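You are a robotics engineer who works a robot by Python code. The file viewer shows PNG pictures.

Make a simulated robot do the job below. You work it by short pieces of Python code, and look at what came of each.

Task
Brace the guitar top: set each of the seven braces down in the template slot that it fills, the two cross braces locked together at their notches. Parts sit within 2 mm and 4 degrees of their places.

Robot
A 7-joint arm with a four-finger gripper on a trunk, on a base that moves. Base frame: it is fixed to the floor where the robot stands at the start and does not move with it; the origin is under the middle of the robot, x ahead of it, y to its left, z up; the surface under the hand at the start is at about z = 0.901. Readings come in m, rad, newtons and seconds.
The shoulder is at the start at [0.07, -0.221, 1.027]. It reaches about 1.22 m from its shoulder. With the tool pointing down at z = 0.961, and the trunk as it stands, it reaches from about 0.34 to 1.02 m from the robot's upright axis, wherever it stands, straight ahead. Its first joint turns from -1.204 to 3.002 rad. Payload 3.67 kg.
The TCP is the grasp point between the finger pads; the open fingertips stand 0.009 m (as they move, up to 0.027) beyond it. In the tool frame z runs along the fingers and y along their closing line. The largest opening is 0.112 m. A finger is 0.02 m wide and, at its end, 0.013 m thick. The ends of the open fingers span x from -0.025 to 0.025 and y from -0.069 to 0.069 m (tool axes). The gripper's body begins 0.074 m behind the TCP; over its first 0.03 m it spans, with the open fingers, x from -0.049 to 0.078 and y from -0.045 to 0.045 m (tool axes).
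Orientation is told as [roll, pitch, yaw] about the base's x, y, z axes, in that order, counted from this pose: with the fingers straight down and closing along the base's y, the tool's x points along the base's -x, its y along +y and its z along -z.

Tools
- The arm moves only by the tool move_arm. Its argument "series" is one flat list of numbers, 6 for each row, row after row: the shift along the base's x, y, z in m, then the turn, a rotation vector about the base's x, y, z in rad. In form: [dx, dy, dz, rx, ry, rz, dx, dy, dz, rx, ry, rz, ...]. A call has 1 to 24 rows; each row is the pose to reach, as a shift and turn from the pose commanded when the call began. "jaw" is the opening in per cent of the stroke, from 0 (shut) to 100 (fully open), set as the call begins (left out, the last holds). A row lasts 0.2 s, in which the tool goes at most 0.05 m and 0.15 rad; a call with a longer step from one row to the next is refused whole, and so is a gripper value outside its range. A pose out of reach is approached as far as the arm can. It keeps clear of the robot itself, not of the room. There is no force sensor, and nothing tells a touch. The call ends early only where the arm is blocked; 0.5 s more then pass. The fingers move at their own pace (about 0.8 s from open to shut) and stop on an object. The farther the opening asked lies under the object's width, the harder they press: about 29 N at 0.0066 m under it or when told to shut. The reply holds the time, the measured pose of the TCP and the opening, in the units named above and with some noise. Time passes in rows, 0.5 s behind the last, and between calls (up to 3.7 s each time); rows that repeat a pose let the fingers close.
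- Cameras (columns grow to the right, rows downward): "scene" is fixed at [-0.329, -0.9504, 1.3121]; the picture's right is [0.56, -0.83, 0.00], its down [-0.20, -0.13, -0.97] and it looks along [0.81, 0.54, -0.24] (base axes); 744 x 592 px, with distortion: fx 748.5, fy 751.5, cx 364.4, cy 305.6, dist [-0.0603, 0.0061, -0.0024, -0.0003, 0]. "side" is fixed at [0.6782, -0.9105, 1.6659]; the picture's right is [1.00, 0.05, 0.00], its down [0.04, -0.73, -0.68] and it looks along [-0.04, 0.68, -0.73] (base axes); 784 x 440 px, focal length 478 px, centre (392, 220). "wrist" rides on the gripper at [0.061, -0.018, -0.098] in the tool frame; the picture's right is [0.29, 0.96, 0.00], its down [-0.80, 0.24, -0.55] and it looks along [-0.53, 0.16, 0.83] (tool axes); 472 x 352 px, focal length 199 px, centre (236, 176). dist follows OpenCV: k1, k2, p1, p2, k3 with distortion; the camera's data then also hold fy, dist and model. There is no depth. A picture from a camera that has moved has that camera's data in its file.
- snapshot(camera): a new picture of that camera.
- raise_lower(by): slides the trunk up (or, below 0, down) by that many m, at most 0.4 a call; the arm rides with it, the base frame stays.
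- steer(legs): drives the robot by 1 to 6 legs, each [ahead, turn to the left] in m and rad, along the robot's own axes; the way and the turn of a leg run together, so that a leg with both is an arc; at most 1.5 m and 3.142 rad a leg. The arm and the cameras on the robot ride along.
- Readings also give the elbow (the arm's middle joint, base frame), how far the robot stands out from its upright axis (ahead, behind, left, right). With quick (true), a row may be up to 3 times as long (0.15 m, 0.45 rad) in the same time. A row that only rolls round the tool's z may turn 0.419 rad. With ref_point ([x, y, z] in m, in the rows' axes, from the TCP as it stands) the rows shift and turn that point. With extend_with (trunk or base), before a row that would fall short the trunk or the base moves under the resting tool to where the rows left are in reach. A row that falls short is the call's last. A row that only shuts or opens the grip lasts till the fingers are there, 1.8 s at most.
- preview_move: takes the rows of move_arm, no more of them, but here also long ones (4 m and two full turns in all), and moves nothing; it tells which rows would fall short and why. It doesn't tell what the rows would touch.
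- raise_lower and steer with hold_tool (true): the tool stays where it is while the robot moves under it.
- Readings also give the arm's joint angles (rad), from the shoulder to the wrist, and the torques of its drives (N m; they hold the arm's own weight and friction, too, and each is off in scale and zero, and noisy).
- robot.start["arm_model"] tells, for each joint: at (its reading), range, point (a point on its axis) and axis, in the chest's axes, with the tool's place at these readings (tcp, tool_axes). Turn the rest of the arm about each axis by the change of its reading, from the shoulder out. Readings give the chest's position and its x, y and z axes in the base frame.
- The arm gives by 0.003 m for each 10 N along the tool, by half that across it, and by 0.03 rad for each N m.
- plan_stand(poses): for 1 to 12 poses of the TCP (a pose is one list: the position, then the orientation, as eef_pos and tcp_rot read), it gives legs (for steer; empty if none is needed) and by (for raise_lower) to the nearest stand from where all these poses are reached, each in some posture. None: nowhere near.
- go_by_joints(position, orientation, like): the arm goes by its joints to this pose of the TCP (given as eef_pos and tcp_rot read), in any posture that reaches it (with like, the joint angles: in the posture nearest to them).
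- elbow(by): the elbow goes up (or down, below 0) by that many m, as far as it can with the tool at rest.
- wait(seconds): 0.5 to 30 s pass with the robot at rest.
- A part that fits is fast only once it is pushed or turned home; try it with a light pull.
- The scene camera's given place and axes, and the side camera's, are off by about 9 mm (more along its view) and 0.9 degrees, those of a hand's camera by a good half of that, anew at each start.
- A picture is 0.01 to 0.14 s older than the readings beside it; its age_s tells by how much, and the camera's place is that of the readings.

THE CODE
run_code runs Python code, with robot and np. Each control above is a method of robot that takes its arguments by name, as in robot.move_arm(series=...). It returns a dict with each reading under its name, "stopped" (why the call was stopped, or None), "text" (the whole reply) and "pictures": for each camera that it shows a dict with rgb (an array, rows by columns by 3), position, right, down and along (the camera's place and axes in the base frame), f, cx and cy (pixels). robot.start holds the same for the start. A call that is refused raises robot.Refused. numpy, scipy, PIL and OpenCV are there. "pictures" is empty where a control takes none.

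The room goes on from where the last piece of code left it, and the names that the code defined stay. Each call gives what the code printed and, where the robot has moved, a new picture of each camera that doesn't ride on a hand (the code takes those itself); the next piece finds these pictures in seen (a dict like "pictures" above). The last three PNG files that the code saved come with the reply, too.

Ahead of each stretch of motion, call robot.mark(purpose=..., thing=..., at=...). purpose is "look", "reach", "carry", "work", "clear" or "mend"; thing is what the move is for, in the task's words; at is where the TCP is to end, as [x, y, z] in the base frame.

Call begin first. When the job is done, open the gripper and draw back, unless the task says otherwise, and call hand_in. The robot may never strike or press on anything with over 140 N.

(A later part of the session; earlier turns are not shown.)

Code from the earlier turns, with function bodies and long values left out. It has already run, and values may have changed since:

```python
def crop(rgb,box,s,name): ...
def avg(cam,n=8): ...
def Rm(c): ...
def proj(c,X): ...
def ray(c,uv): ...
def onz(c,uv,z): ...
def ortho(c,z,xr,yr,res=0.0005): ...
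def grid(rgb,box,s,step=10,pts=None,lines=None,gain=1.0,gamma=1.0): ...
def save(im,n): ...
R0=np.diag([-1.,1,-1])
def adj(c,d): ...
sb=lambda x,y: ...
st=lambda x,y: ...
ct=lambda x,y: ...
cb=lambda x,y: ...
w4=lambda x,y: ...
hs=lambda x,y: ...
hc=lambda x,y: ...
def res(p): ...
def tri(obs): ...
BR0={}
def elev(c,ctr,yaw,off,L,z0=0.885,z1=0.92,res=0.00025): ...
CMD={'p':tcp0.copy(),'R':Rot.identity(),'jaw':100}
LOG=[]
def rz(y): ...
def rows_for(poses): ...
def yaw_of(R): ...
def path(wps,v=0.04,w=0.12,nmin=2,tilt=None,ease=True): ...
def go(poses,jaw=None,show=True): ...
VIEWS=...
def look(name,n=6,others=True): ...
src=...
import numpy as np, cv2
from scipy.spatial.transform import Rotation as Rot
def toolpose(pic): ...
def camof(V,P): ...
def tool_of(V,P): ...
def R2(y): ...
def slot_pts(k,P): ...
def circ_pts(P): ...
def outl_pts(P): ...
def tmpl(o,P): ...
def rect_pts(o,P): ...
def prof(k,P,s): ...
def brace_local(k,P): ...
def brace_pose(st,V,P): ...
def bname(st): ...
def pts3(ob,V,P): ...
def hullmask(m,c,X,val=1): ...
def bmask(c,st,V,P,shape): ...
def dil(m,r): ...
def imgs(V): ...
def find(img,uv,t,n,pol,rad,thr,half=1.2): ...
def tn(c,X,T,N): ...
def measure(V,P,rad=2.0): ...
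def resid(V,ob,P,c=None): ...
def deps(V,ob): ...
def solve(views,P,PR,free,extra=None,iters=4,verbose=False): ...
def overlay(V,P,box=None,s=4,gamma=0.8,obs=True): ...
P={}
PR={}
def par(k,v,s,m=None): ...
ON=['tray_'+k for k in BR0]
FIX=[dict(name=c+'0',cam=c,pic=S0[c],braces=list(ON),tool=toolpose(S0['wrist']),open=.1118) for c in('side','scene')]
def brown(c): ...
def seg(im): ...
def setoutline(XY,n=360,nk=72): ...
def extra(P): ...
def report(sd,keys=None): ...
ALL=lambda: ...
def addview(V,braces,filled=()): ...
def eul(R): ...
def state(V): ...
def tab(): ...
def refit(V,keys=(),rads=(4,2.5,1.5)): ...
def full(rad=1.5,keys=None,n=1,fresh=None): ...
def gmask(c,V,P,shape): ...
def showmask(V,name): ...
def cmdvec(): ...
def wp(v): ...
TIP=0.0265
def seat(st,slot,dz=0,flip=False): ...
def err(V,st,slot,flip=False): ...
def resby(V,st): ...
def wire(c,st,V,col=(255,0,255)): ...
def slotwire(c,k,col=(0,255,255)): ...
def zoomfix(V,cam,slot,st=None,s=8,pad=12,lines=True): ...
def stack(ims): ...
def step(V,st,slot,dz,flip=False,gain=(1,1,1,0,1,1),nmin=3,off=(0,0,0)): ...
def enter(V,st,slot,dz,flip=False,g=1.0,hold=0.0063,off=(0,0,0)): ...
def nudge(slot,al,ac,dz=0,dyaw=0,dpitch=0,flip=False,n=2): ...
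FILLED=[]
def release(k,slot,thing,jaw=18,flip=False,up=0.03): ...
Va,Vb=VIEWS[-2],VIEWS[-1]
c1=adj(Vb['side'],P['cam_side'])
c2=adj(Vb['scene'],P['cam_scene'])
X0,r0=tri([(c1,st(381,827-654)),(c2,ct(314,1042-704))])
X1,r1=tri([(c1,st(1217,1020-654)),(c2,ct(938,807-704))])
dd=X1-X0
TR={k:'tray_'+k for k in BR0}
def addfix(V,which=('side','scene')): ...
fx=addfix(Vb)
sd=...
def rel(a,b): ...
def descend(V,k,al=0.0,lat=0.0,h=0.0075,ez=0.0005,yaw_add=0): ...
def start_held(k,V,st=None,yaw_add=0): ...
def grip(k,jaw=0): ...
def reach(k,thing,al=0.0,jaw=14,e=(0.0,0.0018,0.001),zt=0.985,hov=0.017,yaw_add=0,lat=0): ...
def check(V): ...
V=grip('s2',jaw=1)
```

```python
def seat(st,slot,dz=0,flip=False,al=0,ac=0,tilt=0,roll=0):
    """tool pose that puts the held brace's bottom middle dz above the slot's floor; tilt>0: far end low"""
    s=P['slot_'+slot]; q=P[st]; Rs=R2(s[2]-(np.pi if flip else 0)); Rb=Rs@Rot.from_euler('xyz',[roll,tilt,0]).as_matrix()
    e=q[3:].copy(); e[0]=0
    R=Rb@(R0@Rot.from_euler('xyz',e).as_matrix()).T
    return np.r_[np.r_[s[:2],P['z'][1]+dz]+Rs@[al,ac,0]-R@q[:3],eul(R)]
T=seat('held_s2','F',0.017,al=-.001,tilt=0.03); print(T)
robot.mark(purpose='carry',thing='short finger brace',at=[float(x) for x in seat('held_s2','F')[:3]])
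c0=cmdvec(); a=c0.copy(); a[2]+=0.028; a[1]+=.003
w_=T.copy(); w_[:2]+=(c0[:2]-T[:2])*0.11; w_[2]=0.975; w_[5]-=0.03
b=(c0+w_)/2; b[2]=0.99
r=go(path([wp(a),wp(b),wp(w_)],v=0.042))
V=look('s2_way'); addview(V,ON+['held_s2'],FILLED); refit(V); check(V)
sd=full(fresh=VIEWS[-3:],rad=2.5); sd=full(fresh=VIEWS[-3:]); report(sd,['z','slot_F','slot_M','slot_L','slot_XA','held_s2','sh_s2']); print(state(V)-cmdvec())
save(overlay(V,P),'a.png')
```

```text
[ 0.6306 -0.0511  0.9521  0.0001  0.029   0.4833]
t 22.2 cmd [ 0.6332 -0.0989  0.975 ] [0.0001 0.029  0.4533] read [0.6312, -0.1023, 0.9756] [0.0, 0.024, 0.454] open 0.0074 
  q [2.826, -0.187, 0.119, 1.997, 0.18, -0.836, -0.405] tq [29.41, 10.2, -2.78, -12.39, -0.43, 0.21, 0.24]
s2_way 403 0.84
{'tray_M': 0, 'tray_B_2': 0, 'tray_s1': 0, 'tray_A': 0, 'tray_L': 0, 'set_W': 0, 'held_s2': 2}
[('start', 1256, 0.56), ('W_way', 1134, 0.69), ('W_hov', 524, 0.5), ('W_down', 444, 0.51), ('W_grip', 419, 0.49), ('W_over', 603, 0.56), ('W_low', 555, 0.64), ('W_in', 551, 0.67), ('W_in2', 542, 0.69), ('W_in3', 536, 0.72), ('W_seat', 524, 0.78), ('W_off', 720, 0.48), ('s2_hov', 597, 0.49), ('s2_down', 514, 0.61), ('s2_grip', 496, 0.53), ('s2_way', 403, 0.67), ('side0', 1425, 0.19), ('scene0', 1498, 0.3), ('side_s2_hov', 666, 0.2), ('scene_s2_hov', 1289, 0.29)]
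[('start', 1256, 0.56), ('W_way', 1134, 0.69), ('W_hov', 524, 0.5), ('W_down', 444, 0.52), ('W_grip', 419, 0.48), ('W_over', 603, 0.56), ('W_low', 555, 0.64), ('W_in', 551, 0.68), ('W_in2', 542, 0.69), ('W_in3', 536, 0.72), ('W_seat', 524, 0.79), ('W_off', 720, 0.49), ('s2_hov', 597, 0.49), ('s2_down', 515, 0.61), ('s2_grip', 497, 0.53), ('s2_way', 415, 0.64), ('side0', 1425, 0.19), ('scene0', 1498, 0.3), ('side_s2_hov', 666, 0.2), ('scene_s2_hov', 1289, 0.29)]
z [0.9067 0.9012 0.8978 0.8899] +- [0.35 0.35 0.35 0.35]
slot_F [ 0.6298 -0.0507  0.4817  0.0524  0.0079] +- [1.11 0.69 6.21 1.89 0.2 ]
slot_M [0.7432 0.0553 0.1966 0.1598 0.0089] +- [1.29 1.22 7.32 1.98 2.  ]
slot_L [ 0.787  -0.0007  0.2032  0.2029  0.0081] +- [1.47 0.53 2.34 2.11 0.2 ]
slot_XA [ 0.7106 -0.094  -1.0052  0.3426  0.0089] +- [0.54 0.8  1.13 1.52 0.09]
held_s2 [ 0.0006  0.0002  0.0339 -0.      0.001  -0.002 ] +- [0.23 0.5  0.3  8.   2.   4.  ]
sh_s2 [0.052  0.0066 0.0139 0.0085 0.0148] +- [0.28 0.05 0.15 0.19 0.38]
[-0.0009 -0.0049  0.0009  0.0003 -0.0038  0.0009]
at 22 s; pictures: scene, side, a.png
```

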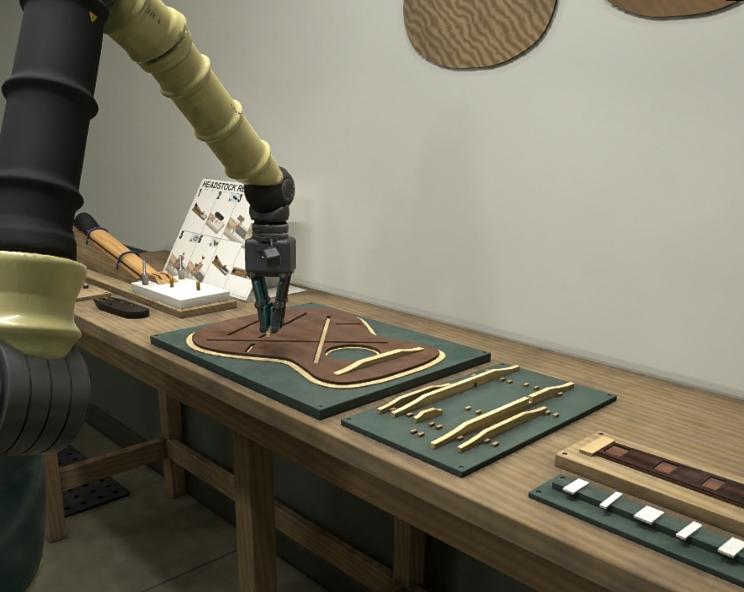

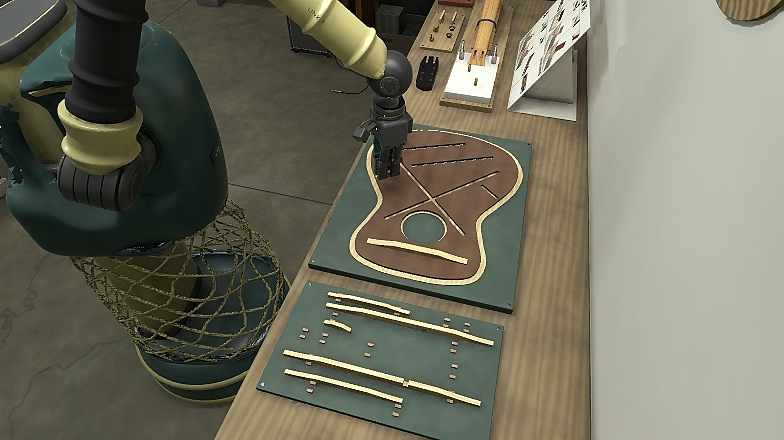

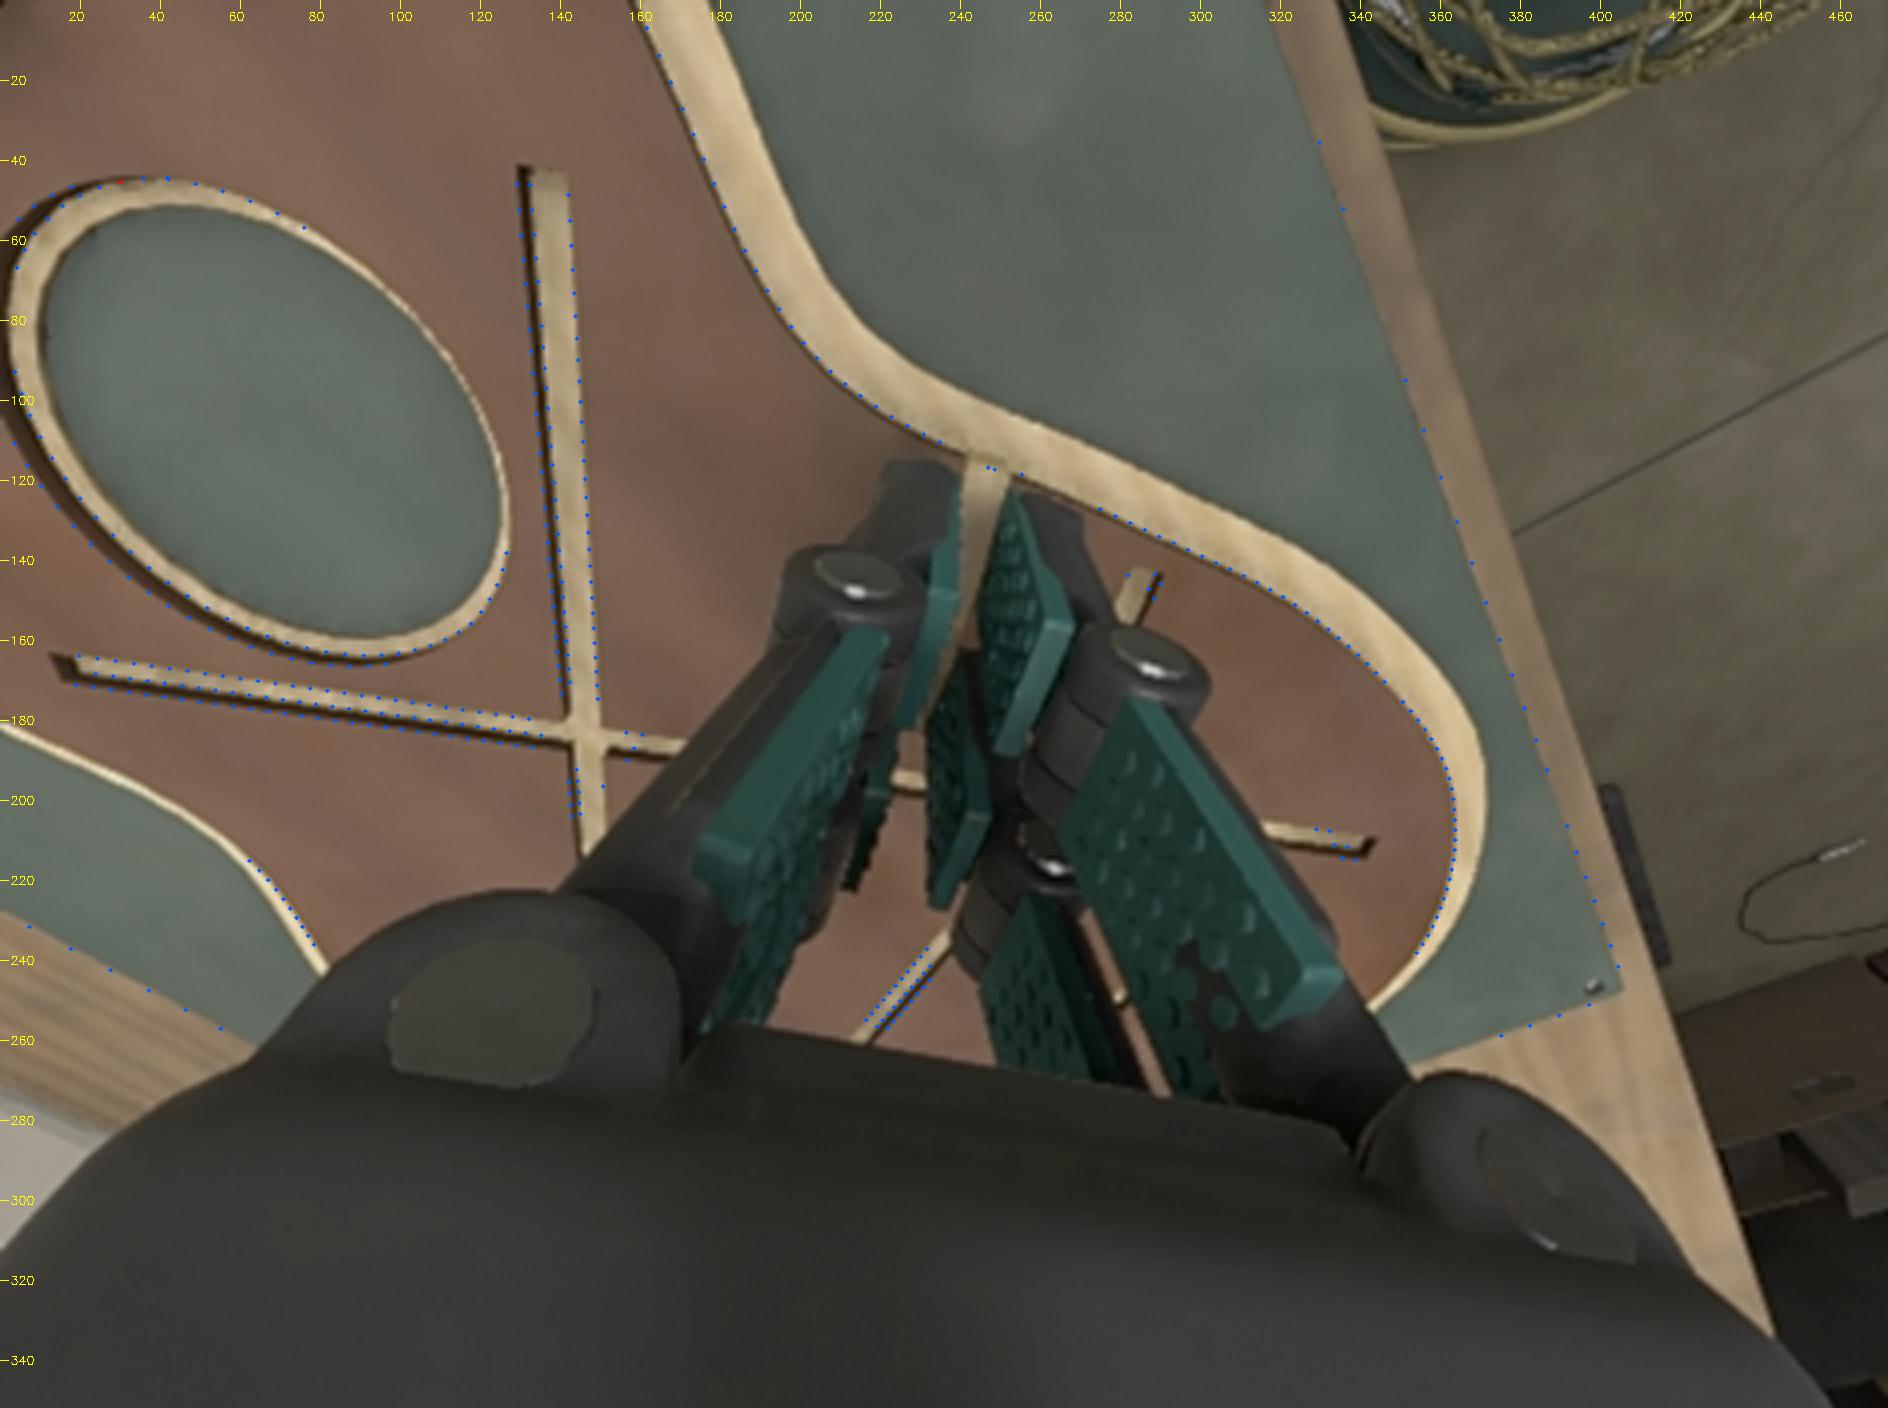

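```python
s_=src
s_=s_.replace("""    f=np.linspace(-0.5+0.003/L0,0.5-0.003/L0,n); e=np.array([-.2,0,.2]) if k=='W' else np.array([-.08,.08]); m=len(e)
    X=np.r_[np.c_[f*L,np.full(n,w/2)]""","""    f=np.linspace(-0.5+0.003/L0,0.5-0.003/L0,n); e=np.linspace(-.35,.35,9); m=len(e)
    X=np.r_[np.c_[f*L,np.full(n,w/2)]""")
s_=s_.replace("""            q=P[o]; ws=np.abs((c['position'][:2]-X2)@[-np.sin(q[2]),np.cos(q[2])])/(c['position'][2]-zT)
            base&=(end==0)|(ws*(zT-zF)<0.35*q[4])
            if o[5:] in V.get('filled',[]): continue
        ok=base&(vis>2.2)""","""            if o[5:] in V.get('filled',[]): continue
            q=P[o]; vv=np.array([-np.sin(q[2]),np.cos(q[2])]); mD=((c['position'][:2]-X2)@vv)/(c['position'][2]-zT)*(zT-zF); tt=(X2-q[:2])@vv
            sct=np.linalg.norm(proj(c,X+np.r_[vv,0]*1e-4)-uv,axis=1)/1e-4; mg=q[4]/2-1.3/sct
            base&=(end==0)|(np.abs(tt)<mg)
            vis=np.where((end>0)&(np.abs(tt+np.where(lv,mD,-mD))>mg),0,vis)
        ok=base&(vis>2.2)""")
_g=gmask
exec(s_[s_.index('def slot_pts'):s_.index('def circ_pts')]); exec(s_[s_.index('def measure'):s_.index('def resid')])
Vn=look('tmp',others=False); VIEWS.pop(); print(Vn['pic']['position'],V['pic']['position'],np.abs(Vn['pic']['f32']-V['pic']['f32']).mean())
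sd=full(rad=2); sd=full(); report(sd,['z','bias_wrist']+[k for k in P if k.startswith('slot_') or k.startswith('sh_')])
```

```text
[ 0.587  -0.1434  1.0761] [ 0.587  -0.1434  1.0761] 1.2855521
[('start', 1276, 0.56), ('W_way', 1136, 0.68), ('W_hov', 533, 0.51), ('W_down', 455, 0.5), ('W_grip', 425, 0.5), ('W_over', 609, 0.56), ('W_low', 562, 0.64), ('W_in', 557, 0.67), ('W_in2', 548, 0.7), ('W_in3', 540, 0.72), ('W_seat', 528, 0.77), ('W_off', 734, 0.49), ('s2_hov', 598, 0.49), ('s2_down', 515, 0.61), ('s2_grip', 497, 0.52), ('s2_way', 433, 0.62), ('side0', 1430, 0.19), ('scene0', 1546, 0.31), ('side_s2_hov', 676, 0.2), ('scene_s2_hov', 1325, 0.29)]
[('start', 1277, 0.56), ('W_way', 1137, 0.7), ('W_hov', 533, 0.51), ('W_down', 455, 0.51), ('W_grip', 426, 0.49), ('W_over', 611, 0.55), ('W_low', 562, 0.65), ('W_in', 558, 0.67), ('W_in2', 550, 0.69), ('W_in3', 542, 0.72), ('W_seat', 529, 0.78), ('W_off', 734, 0.49), ('s2_hov', 597, 0.48), ('s2_down', 515, 0.6), ('s2_grip', 497, 0.51), ('s2_way', 428, 0.65), ('side0', 1421, 0.19), ('scene0', 1534, 0.31), ('side_s2_hov', 678, 0.2), ('scene_s2_hov', 1312, 0.29)]
z [0.9067 0.9012 0.8978 0.89  ] +- [0.35 0.35 0.35 0.35]
bias_wrist [-0.0445 -0.1468  0.2741  0.2218  0.2807 -0.2681 -0.5144] +- [24.69 37.34 42.16 28.51 30.04 80.37 59.82]
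slot_W [ 0.7013 -0.2887 -0.2205  0.2093  0.0141] +- [0.24 0.25 1.18 0.28 0.1 ]
slot_XB [ 0.763  -0.1166  0.5651  0.313   0.0089] +- [0.31 0.34 1.02 0.45 0.04]
slot_XA [ 0.7106 -0.094  -1.0051  0.3431  0.0089] +- [0.29 0.36 1.12 0.43 0.09]
slot_L [ 0.7881 -0.0005  0.2029  0.2041  0.0081] +- [0.9  0.47 2.22 1.67 0.2 ]
slot_M [0.7437 0.0555 0.1983 0.1605 0.0087] +- [ 1.09  1.24 11.89  1.76  2.01]
slot_F [ 0.6303 -0.0505  0.4817  0.0526  0.0079] +- [0.45 0.43 6.6  0.74 0.22]
slot_G [ 0.8669 -0.1028 -0.9177  0.0533  0.0073] +- [ 1.03  1.07 18.85  1.59  2.1 ]
sh_M [0.1607 0.0068 0.0149 0.0082 0.0443] +- [0.22 0.04 0.06 0.07 0.18]
sh_B [0.3127 0.0078 0.0169 0.0082 0.0697] +- [0.64 0.04 0.06 0.09 0.3 ]
sh_s1 [0.052  0.0068 0.0139 0.0085 0.0147] +- [0.49 0.05 0.23 0.2  0.5 ]
sh_s2 [0.052  0.0066 0.014  0.0085 0.0148] +- [0.28 0.05 0.15 0.18 0.38]
sh_W [0.2086 0.0127 0.0169 0.0083 0.0577] +- [0.35 0.04 0.1  0.13 0.44]
sh_A [0.3419 0.0077 0.017  0.0084 0.0697] +- [0.68 0.03 0.09 0.13 0.71]
sh_L [0.2037 0.0067 0.015  0.0084 0.0557] +- [0.51 0.03 0.09 0.12 0.36]
at 22 s; pictures: none, as the robot has not moved
```

```python
AM=robot.start['arm_model']
def fk(q):
    pts=[np.array(p,float) for p in AM['point']]; ax=[np.array(a,float)/np.linalg.norm(a) for a in AM['axis']]; t=np.array(AM['tcp'],float); R=np.array(AM['tool_axes'],float).T
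    for j in range(7):
        Rj=Rot.from_rotvec(ax[j]*(q[j]-AM['at'][j])).as_matrix(); o=pts[j]
        for k in range(j+1,7): pts[k]=o+Rj@(pts[k]-o); ax[k]=Rj@ax[k]
        t=o+Rj@(t-o); R=Rj@R
    J=np.array([np.r_[np.cross(ax[j],t-pts[j]),ax[j]] for j in range(7)]).T
    return t+[0,0,1.026],R,J
prev=None
for V_ in VIEWS[1:]:
    q=np.array(V_['q']); t,R,J=fk(q); p,Rt=tool_of(V_,P); Rc=Rot.from_euler('xyz',V_['cmd'][1]).as_matrix()@R0
    e=np.r_[p-V_['cmd'][0],Rot.from_matrix(Rt@Rc.T).as_rotvec()]; ef=np.r_[p-t,Rot.from_matrix(Rt@R.T).as_rotvec()]
    f=lambda x:np.array2string(x*1000,precision=1,floatmode='fixed',sign='+')
    print(V_['name'].ljust(8),'e',f(e),'eq',f(np.linalg.pinv(J)@e),'dq',np.round((q-prev)*1000).astype(int) if prev is not None else '', 'vis-fk',f(ef[:3])); prev=q
print(J); print(np.linalg.svd(J)[2][-1])
```

```text
W_way    e [-0.6 +0.1 +1.6 -1.0 -3.0 -0.7] eq [+3.4 -1.2 -0.6 +1.9 +0.3 +1.3 +0.1] dq  vis-fk [+0.4 -0.6 +0.3]
W_hov    e [+1.0 +2.1 -1.3 +4.1 +1.9 +0.7] eq [-2.3 +0.6 +3.4 -1.4 +1.8 -2.4 +0.9] dq [-129  103  -10  -19   -2  133   -9] vis-fk [+0.1 +0.2 +0.0]
W_down   e [+0.2 +1.6 +1.1 +6.2 +1.6 +0.0] eq [+1.6 +1.2 +2.1 -1.5 +1.4 -6.6 +0.3] dq [-20  16   3  11   0  33  -7] vis-fk [+1.1 +0.3 +1.3]
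W_grip   e [-1.2 +2.5 +1.9 +1.7 -2.0 +0.0] eq [+5.7 -2.5 +1.2 +5.6 +1.4 +0.6 +0.5] dq [ 2 -2  0  7  0 10  0] vis-fk [+0.8 +0.7 +1.0]
W_over   e [+0.1 -0.9 +0.8 +1.0 +1.1 -0.2] eq [+0.2 +1.3 -1.2 -1.7 -0.9 -3.1 -0.4] dq [  68 -291  215  106  152  -24  208] vis-fk [+0.3 -1.4 +0.5]
W_low    e [+0.7 +0.1 +1.0 +0.8 +1.8 +0.4] eq [-0.4 +0.1 -0.4 -3.3 -0.8 -4.8 +0.7] dq [-10   0   5   3   4  14   2] vis-fk [+0.0 -1.0 +0.8]
W_in     e [-0.2 +0.8 +2.2 +0.5 +4.4 +0.9] eq [+1.5 -1.6 -0.3 -3.0 -1.8 -9.1 +1.5] dq [-2  0  0  4 -2  3  0] vis-fk [+0.4 -0.7 +1.3]
W_in2    e [ -1.0  +1.5  +0.9  +1.0 +10.9  -0.3] eq [ -1.0  -2.9  -0.2  -3.7  -2.1 -14.0  +3.9] dq [-4  0  0 -5  0 -7  2] vis-fk [-0.2 -1.3 +0.8]
W_in3    e [-0.6 +1.1 +0.0 +2.0 +6.4 +2.1] eq [-0.9 -0.3 +0.9 -1.9 -1.4 -7.3 +0.2] dq [ 0  5  0  1  0  6 -4] vis-fk [+0.3 -0.2 +1.0]
W_seat   e [+0.5 +0.5 +1.3 +0.5 +0.4 +0.4] eq [+0.9 -0.5 +0.2 -2.0 -0.3 -3.4 +0.7] dq [-1  0  4  6  2 15  0] vis-fk [-0.1 -1.7 +0.8]
W_off    e [-0.2 -0.4 +1.5 +0.9 +0.5 +0.4] eq [+1.8 +0.7 -0.7 -1.0 -0.9 -3.4 -0.5] dq [ 33 -16 -16 -16   0 -55  -2] vis-fk [-0.2 -2.1 +1.4]
s2_hov   e [-1.1 +1.4 +0.6 +3.8 +3.2 +3.1] eq [+2.0 +0.6 +1.4 +1.0 -0.5 -5.0 -1.8] dq [   9  306 -152   -2 -250   71 -410] vis-fk [+0.1 +0.1 +0.7]
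s2_down  e [-0.5 +2.9 +1.1 -1.4 +0.6 -2.7] eq [+2.1 -5.7 +1.4 +3.8 +2.2 -0.2 +4.7] dq [-21   3   7  11   5  39   9] vis-fk [+0.6 -0.1 +0.9]
s2_grip  e [-0.6 +2.4 +1.0 -0.9 +0.3 -2.5] eq [+2.1 -4.6 +1.0 +3.5 +1.9 +0.0 +3.9] dq [-2  0  0 -2  0  0 -2] vis-fk [-0.3 -0.2 +1.2]
s2_way   e [-0.9 -5.0 +0.9 +1.9 -3.4 +0.9] eq [+3.5 +6.9 -5.1 +6.0 -3.3 +4.8 -6.3] dq [ 173 -321  545  119   58  -72  199] vis-fk [+0.9 -3.5 +0.6]
[[ 0.0508  0.0375 -0.1224 -0.509  -0.0079  0.2212  0.0001]
 [ 0.0001 -0.1259  0.54   -0.1404  0.1641  0.0106  0.    ]
 [ 0.5615  0.1149 -0.0677 -0.3631 -0.0014 -0.0047 -0.    ]
 [ 0.      0.9506  0.3049 -0.1701  0.7271  0.0483 -0.0206]
 [-1.     -0.      0.1861  0.9756  0.0292 -0.9988 -0.0097]
 [ 0.0002 -0.3104  0.934  -0.1388 -0.6859  0.0087 -0.9997]]
[-0.0492  0.4049  0.2869  0.     -0.6384  0.0785  0.581 ]
at 22 s; pictures: none, as the robot has not moved
```

```python
def pose(x): return (np.array(x[:3]),Rot.from_euler('xyz',x[3:]))
def over(st,slot,name,dz=0.014,e=(0,0,0),flip=False,**kw):
    T=seat(st,slot,dz,flip,**kw); T[:3]-=e; c0=cmdvec(); T[5]=c0[5]+(T[5]-c0[5]+np.pi)%(2*np.pi)-np.pi
    a=T.copy(); a[2]+=0.007; b=c0+(T-c0)*0.85; b[2]=max(a[2]+0.008,c0[2]-0.012)
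    ps=path([wp(b),wp(a)],v=0.025,w=0.1,nmin=3)+[pose(T+[0,0,h,0,0,0]) for h in(0.0035,0)]
    go(ps); return lookheld(st,slot,name,flip)
def lookheld(st,slot,name,flip=False,n=6):
    V=look(name,n); addview(V,ON+[st],FILLED); refit(V); err(V,st,slot,flip); print(' state-cmd',np.round((state(V)-cmdvec())*1e3,1)); return V
V=over('held_s2','F','s2_over',e=(-.0005,-.0035,.001),al=-.001,tilt=0.03)
sd=full(fresh=VIEWS[-2:]); report(sd,['slot_F','held_s2']); err(V,'held_s2','F')
save(overlay(V,P),'a.png')
save(stack([zoomfix(V,'side','F','held_s2',14),zoomfix(V,'scene','F','held_s2',14)]),'b.png')
```

```text
t 23.8 cmd [ 0.6314 -0.0469  0.9481] [0.0001 0.029  0.4837] read [0.6303, -0.0482, 0.9487] [0.004, 0.029, 0.482] open 0.0074 
  q [2.773, -0.166, 0.243, 1.981, 0.086, -0.796, -0.258] tq [31.25, 11.38, -1.32, -12.21, -0.33, 0.25, 0.21]
s2_over 318 0.54
 along -0.97 | across near 0.38 mid 0.36 far 0.33 | above floor near 15.22 mid 14.38 far 13.54
 state-cmd [-0.5 -3.3  1.4  4.1  2.2 -1. ]
[('start', 1277, 0.59), ('W_way', 1137, 0.69), ('W_hov', 533, 0.52), ('W_down', 455, 0.51), ('W_grip', 426, 0.49), ('W_over', 611, 0.55), ('W_low', 562, 0.66), ('W_in', 558, 0.67), ('W_in2', 550, 0.69), ('W_in3', 542, 0.73), ('W_seat', 529, 0.79), ('W_off', 734, 0.47), ('s2_hov', 597, 0.49), ('s2_down', 515, 0.6), ('s2_grip', 497, 0.52), ('s2_way', 428, 0.64), ('s2_over', 318, 0.49), ('side0', 1421, 0.19), ('scene0', 1534, 0.31), ('side_s2_hov', 678, 0.2), ('scene_s2_hov', 1312, 0.29)]
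slot_F [ 0.6302 -0.0502  0.482   0.0526  0.0079] +- [0.44 0.41 6.59 0.74 0.22]
held_s2 [ 0.0006  0.0002  0.0339 -0.0001  0.001  -0.0019] +- [0.23 0.5  0.3  8.   2.   4.  ]
 along -0.96 | across near 0.45 mid 0.42 far 0.39 | above floor near 15.25 mid 14.42 far 13.58
at 24 s; pictures: scene, side, a.png, b.png
```

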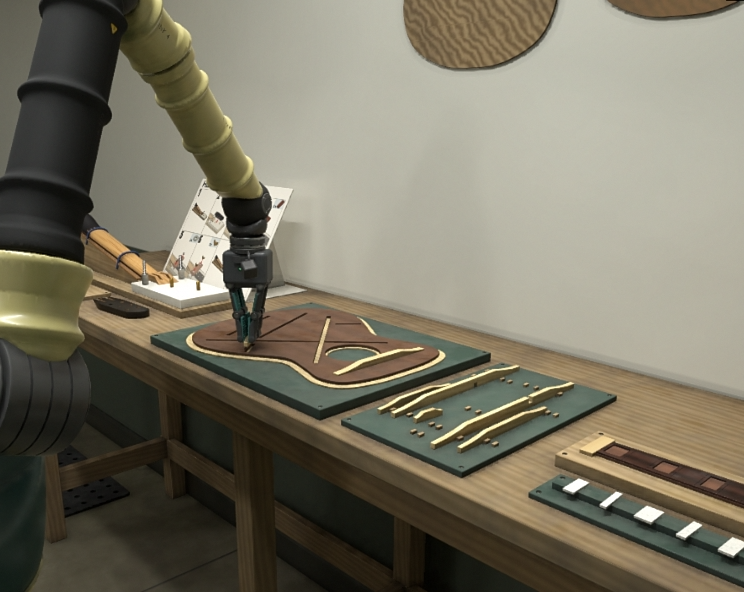

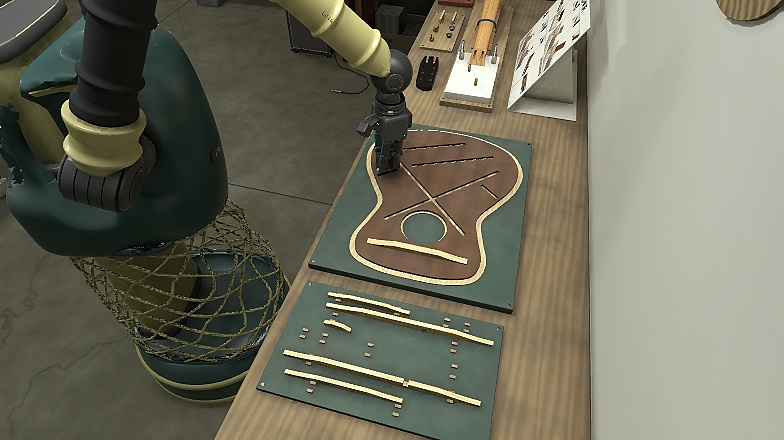

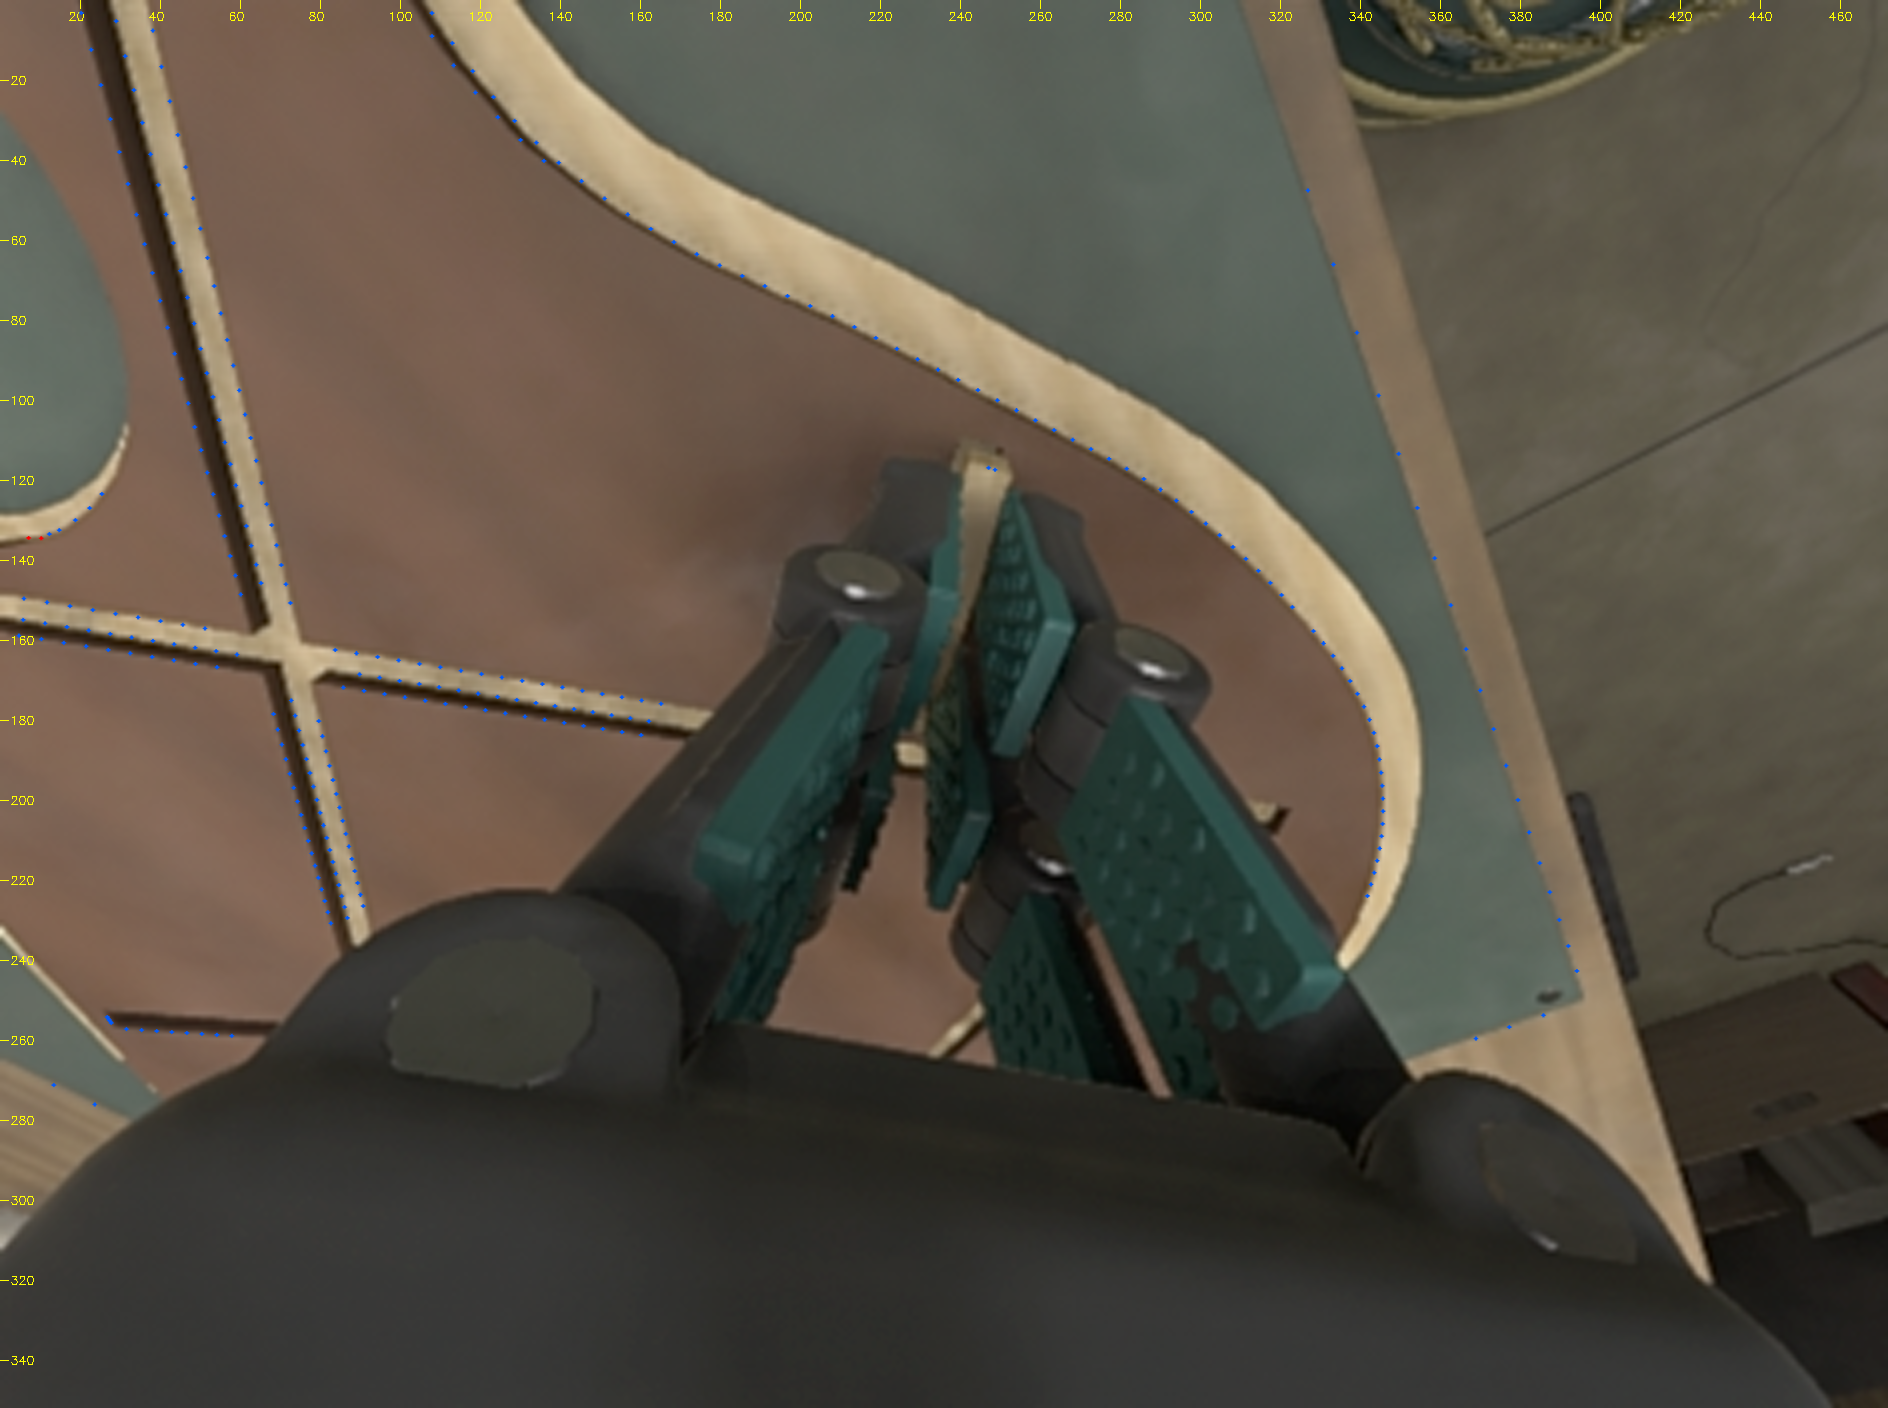

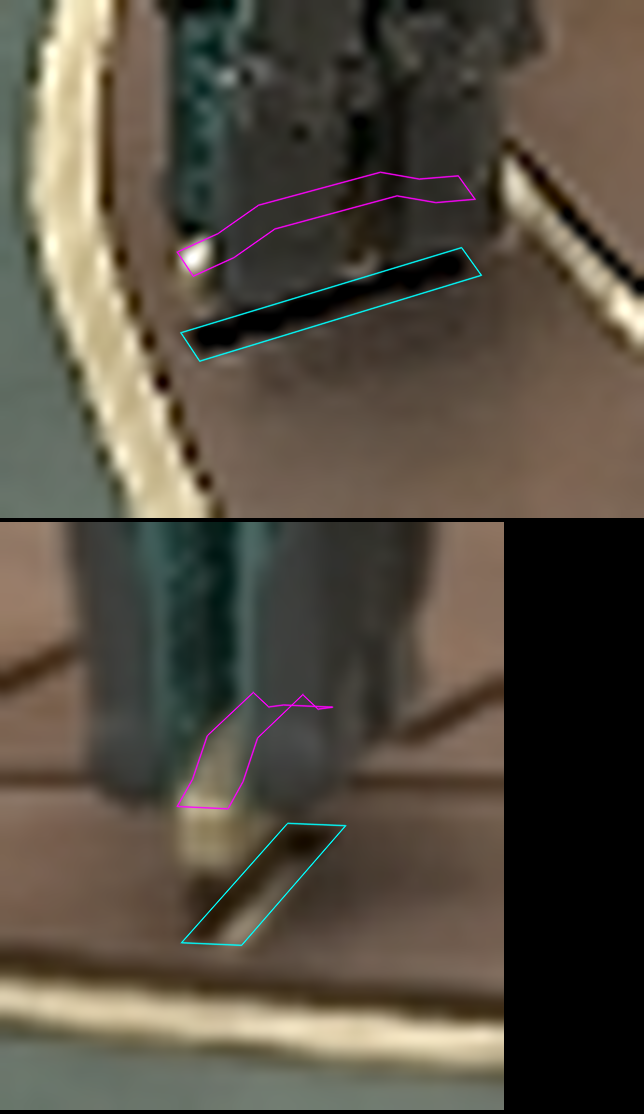

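```python
def zoomw(V,st,slot,box,s=16,g=.7):
    c=camof(V,P); k=bname(st); L,w=P['sh_'+k][:2]; p,R=brace_pose(st,V,P); ls=wire(c,st,V)+slotwire(c,slot)
    ls.append((proj(c,p+R@[-L/2,-w/2,0]),proj(c,p+R@[-L/2,w/2,0]),(255,0,0)))
    return np.hstack([grid(V['pic']['rgb'],box,s,lines=ls,gamma=g),grid(V['pic']['rgb'],box,s,gamma=g)])
save(zoomw(V,'held_s2','F',(220,100,270,160)),'a.png')
```

```text
at 24 s; pictures: a.png
```

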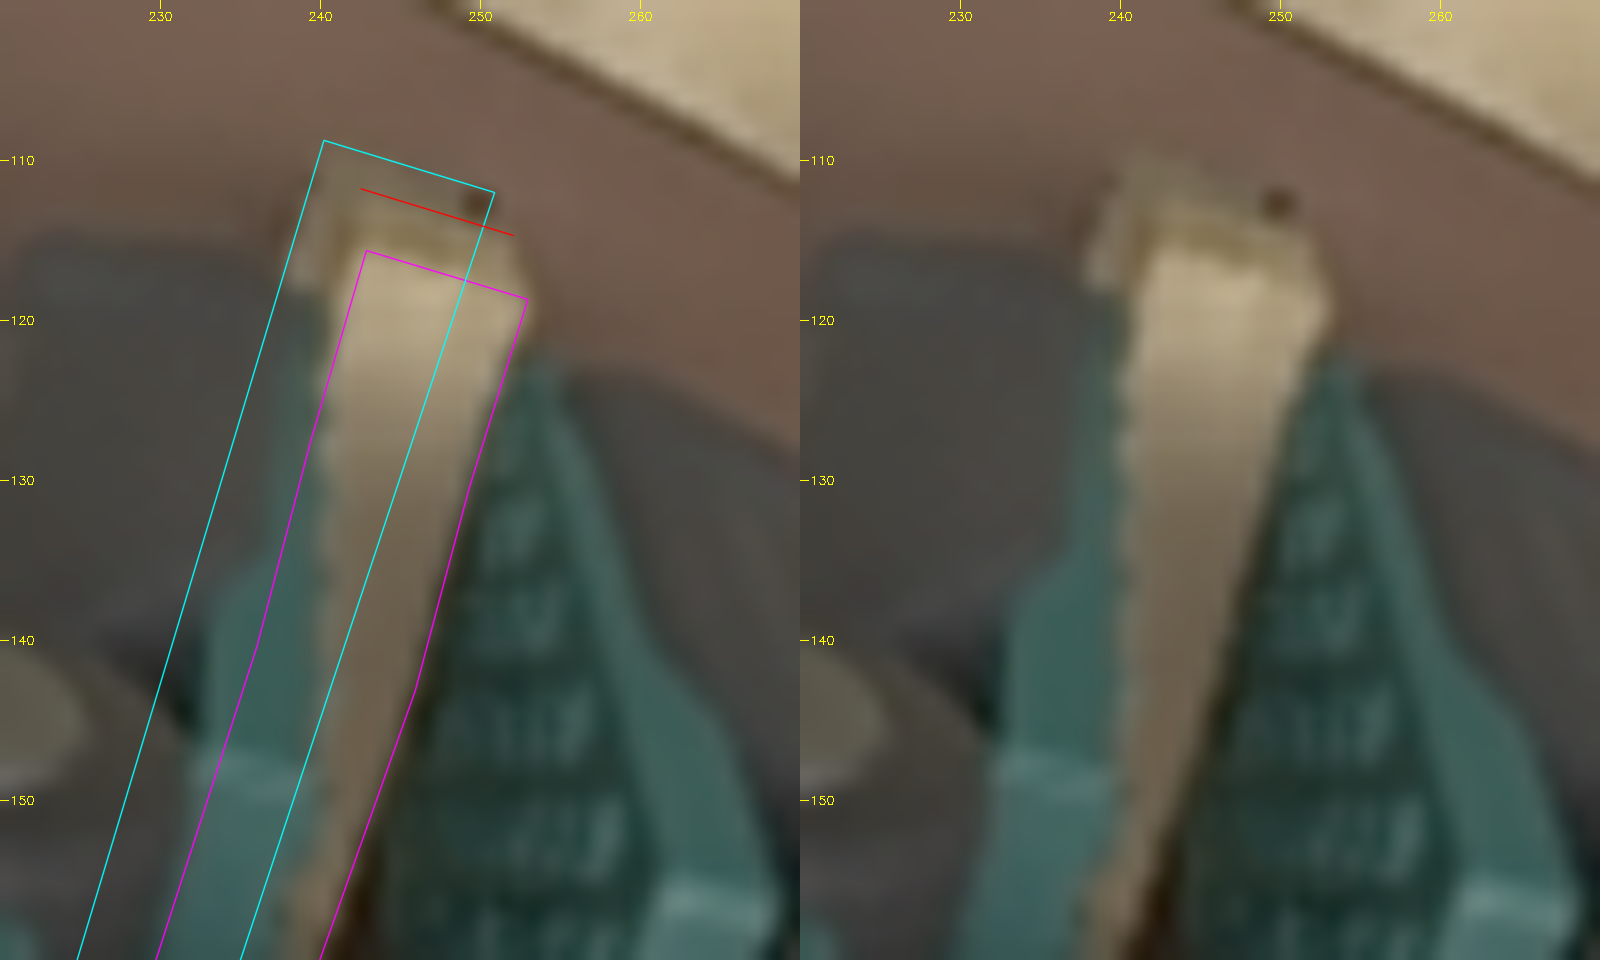

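```python
def dip(V,st,slot,name,dz,flip=False,**kw):
    T=seat(st,slot,dz,flip,**kw); e=T-state(V); e[5]=(e[5]+np.pi)%(2*np.pi)-np.pi; e[3]=0; print('step',np.round(e*1e3,2))
    c0=cmdvec(); rows=[]
    for fl,fz in((0.8,0.35),(1,0.65),(1,0.87),(1,1)):
        x=c0+e*fl; x[2]=c0[2]+e[2]*fz; rows.append(pose(x))
    go(rows); return lookheld(st,slot,name,flip)
V=dip(V,'held_s2','F','s2_dip',0.0051,al=-.001,ac=-.0003,tilt=0.032)
save(zoomw(V,'held_s2','F',(220,100,270,160)),'a.png')
```

```text
step [ 0.23 -0.54 -9.31  0.   -0.12  1.27]
t 25.0 cmd [ 0.6317 -0.0474  0.9388] [0.0001 0.0289 0.4849] read [0.6316, -0.047, 0.9398] [0.004, 0.029, 0.482] open 0.0074 
  q [2.761, -0.169, 0.243, 1.986, 0.086, -0.778, -0.257] tq [30.76, 11.23, -0.92, -12.26, -0.39, 0.17, 0.23]
s2_dip 302 0.61
 along -0.63 | across near 0.65 mid 0.60 far 0.55 | above floor near 6.00 mid 5.18 far 4.36
 state-cmd [-0.7 -2.1  1.4  3.2  1.7 -2.8]
at 25 s; pictures: scene, side, a.png
```

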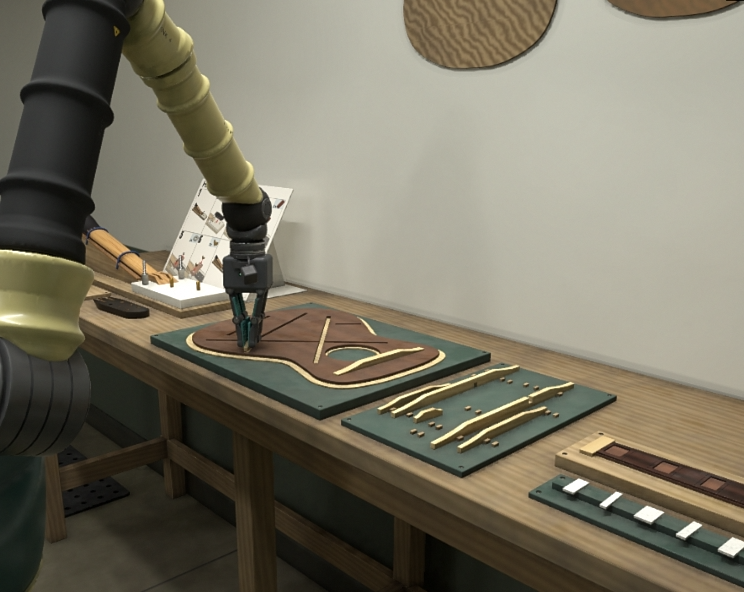

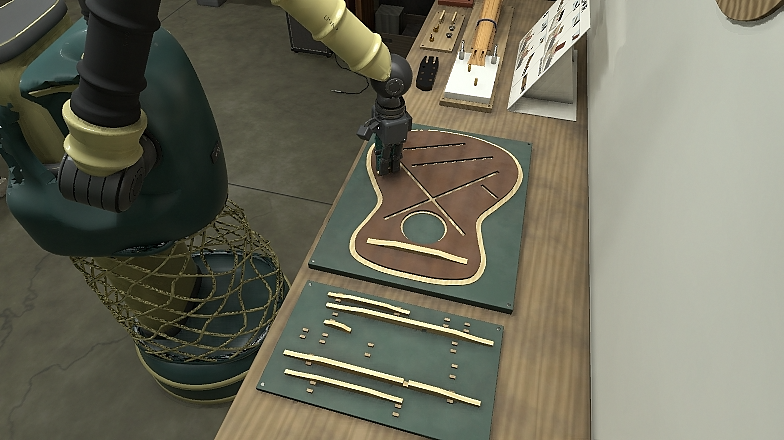

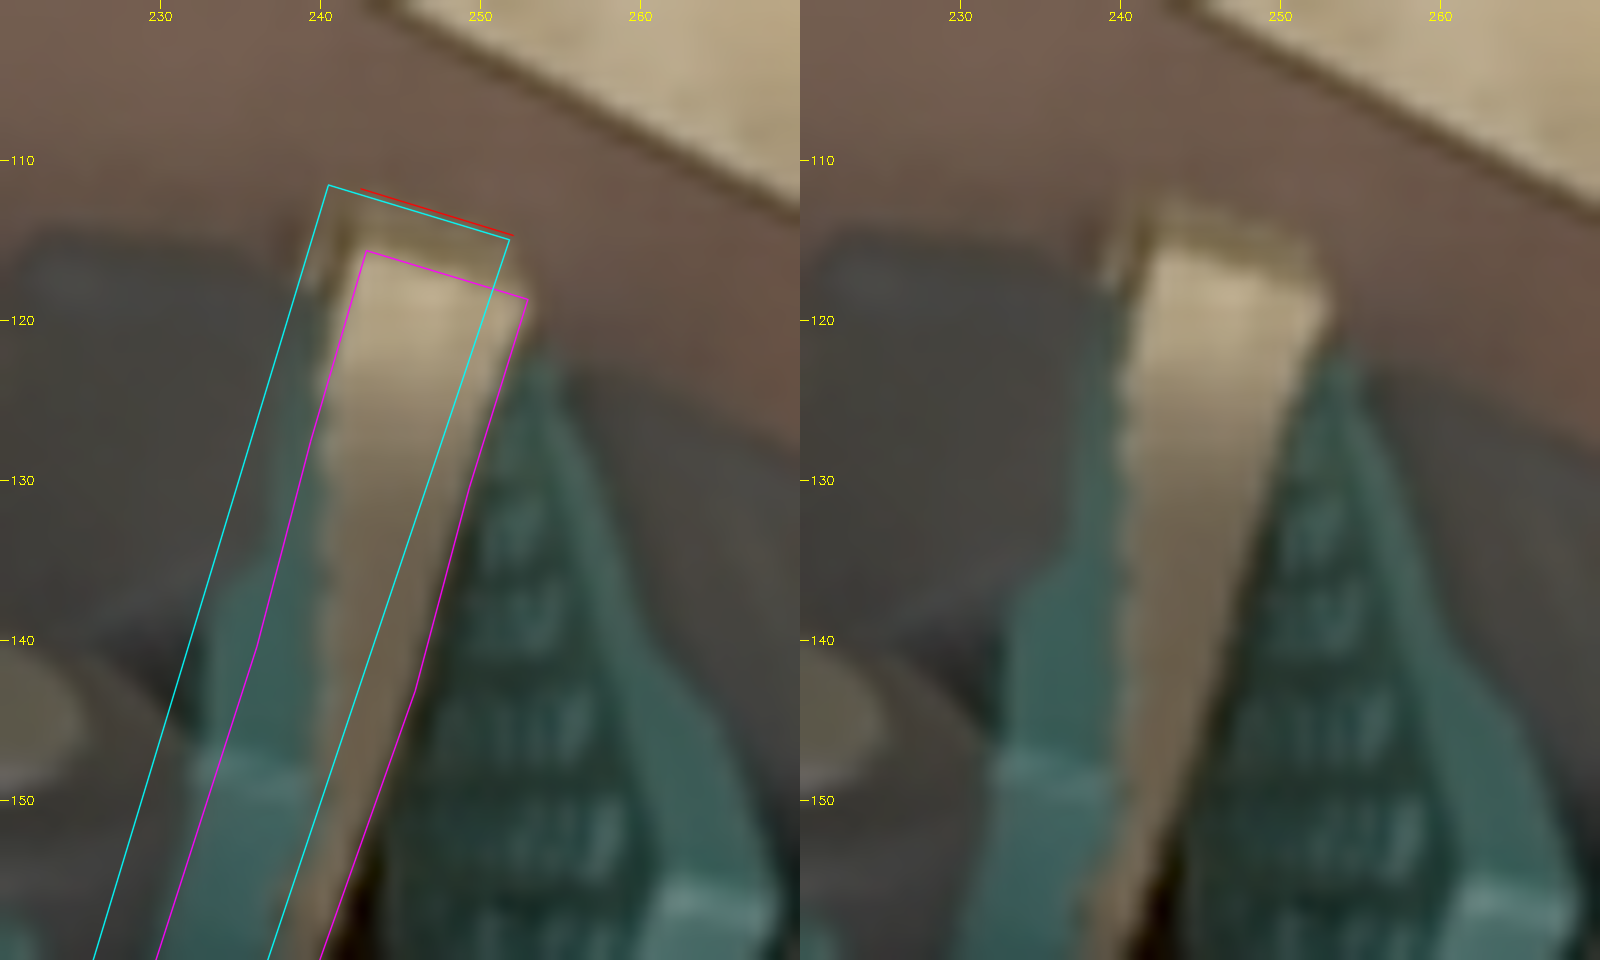

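```python
def home(V,st,slot,name,flip=False,push=0.0007,ac=-0.0003,endal=0.0002,press=0.0006):
    s0=state(V); c0=cmdvec(); p,R=brace_pose(st,V,P); z0=p[2]-P['z'][1]
    L=P['sh_'+bname(st)][0]; tl=-(R@[1,0,0])[2]; rows=[]
    for dz,al,t in((z0,push,tl),(z0-0.0008,push,tl*0.5),(0.0025,push*.7,0),(0.0008,endal,0),(-press,endal,0)):
        e=seat(st,slot,dz,flip,al=al,ac=ac,tilt=t)-s0; e[5]=(e[5]+np.pi)%(2*np.pi)-np.pi; e[3]=0; rows.append(pose(c0+e))
    go(rows); return lookheld(st,slot,name,flip)
V=home(V,'held_s2','F','s2_seat')
save(zoomw(V,'held_s2','F',(220,100,270,160)),'a.png')
save(stack([zoomfix(V,'side','F','held_s2',14,lines=False),zoomfix(V,'scene','F','held_s2',14,lines=False)]),'b.png')
```

```text
t 26.2 cmd [ 0.6318 -0.0482  0.933 ] [ 0.0001 -0.0027  0.4868] read [0.6306, -0.0471, 0.9336] [-0.001, -0.002, 0.49] open 0.0074 
  q [2.761, -0.166, 0.244, 2.005, 0.086, -0.726, -0.264] tq [29.5, 11.67, -1.69, -11.25, -0.66, 0.37, 0.16]
s2_seat 297 0.65
 along 0.59 | across near -0.16 mid -0.06 far 0.04 | above floor near -0.63 mid -0.64 far -0.64
 state-cmd [-0.5 -1.6  1.4 -2.5  1.8  1.2]
at 26 s; pictures: scene, side, a.png, b.png
```

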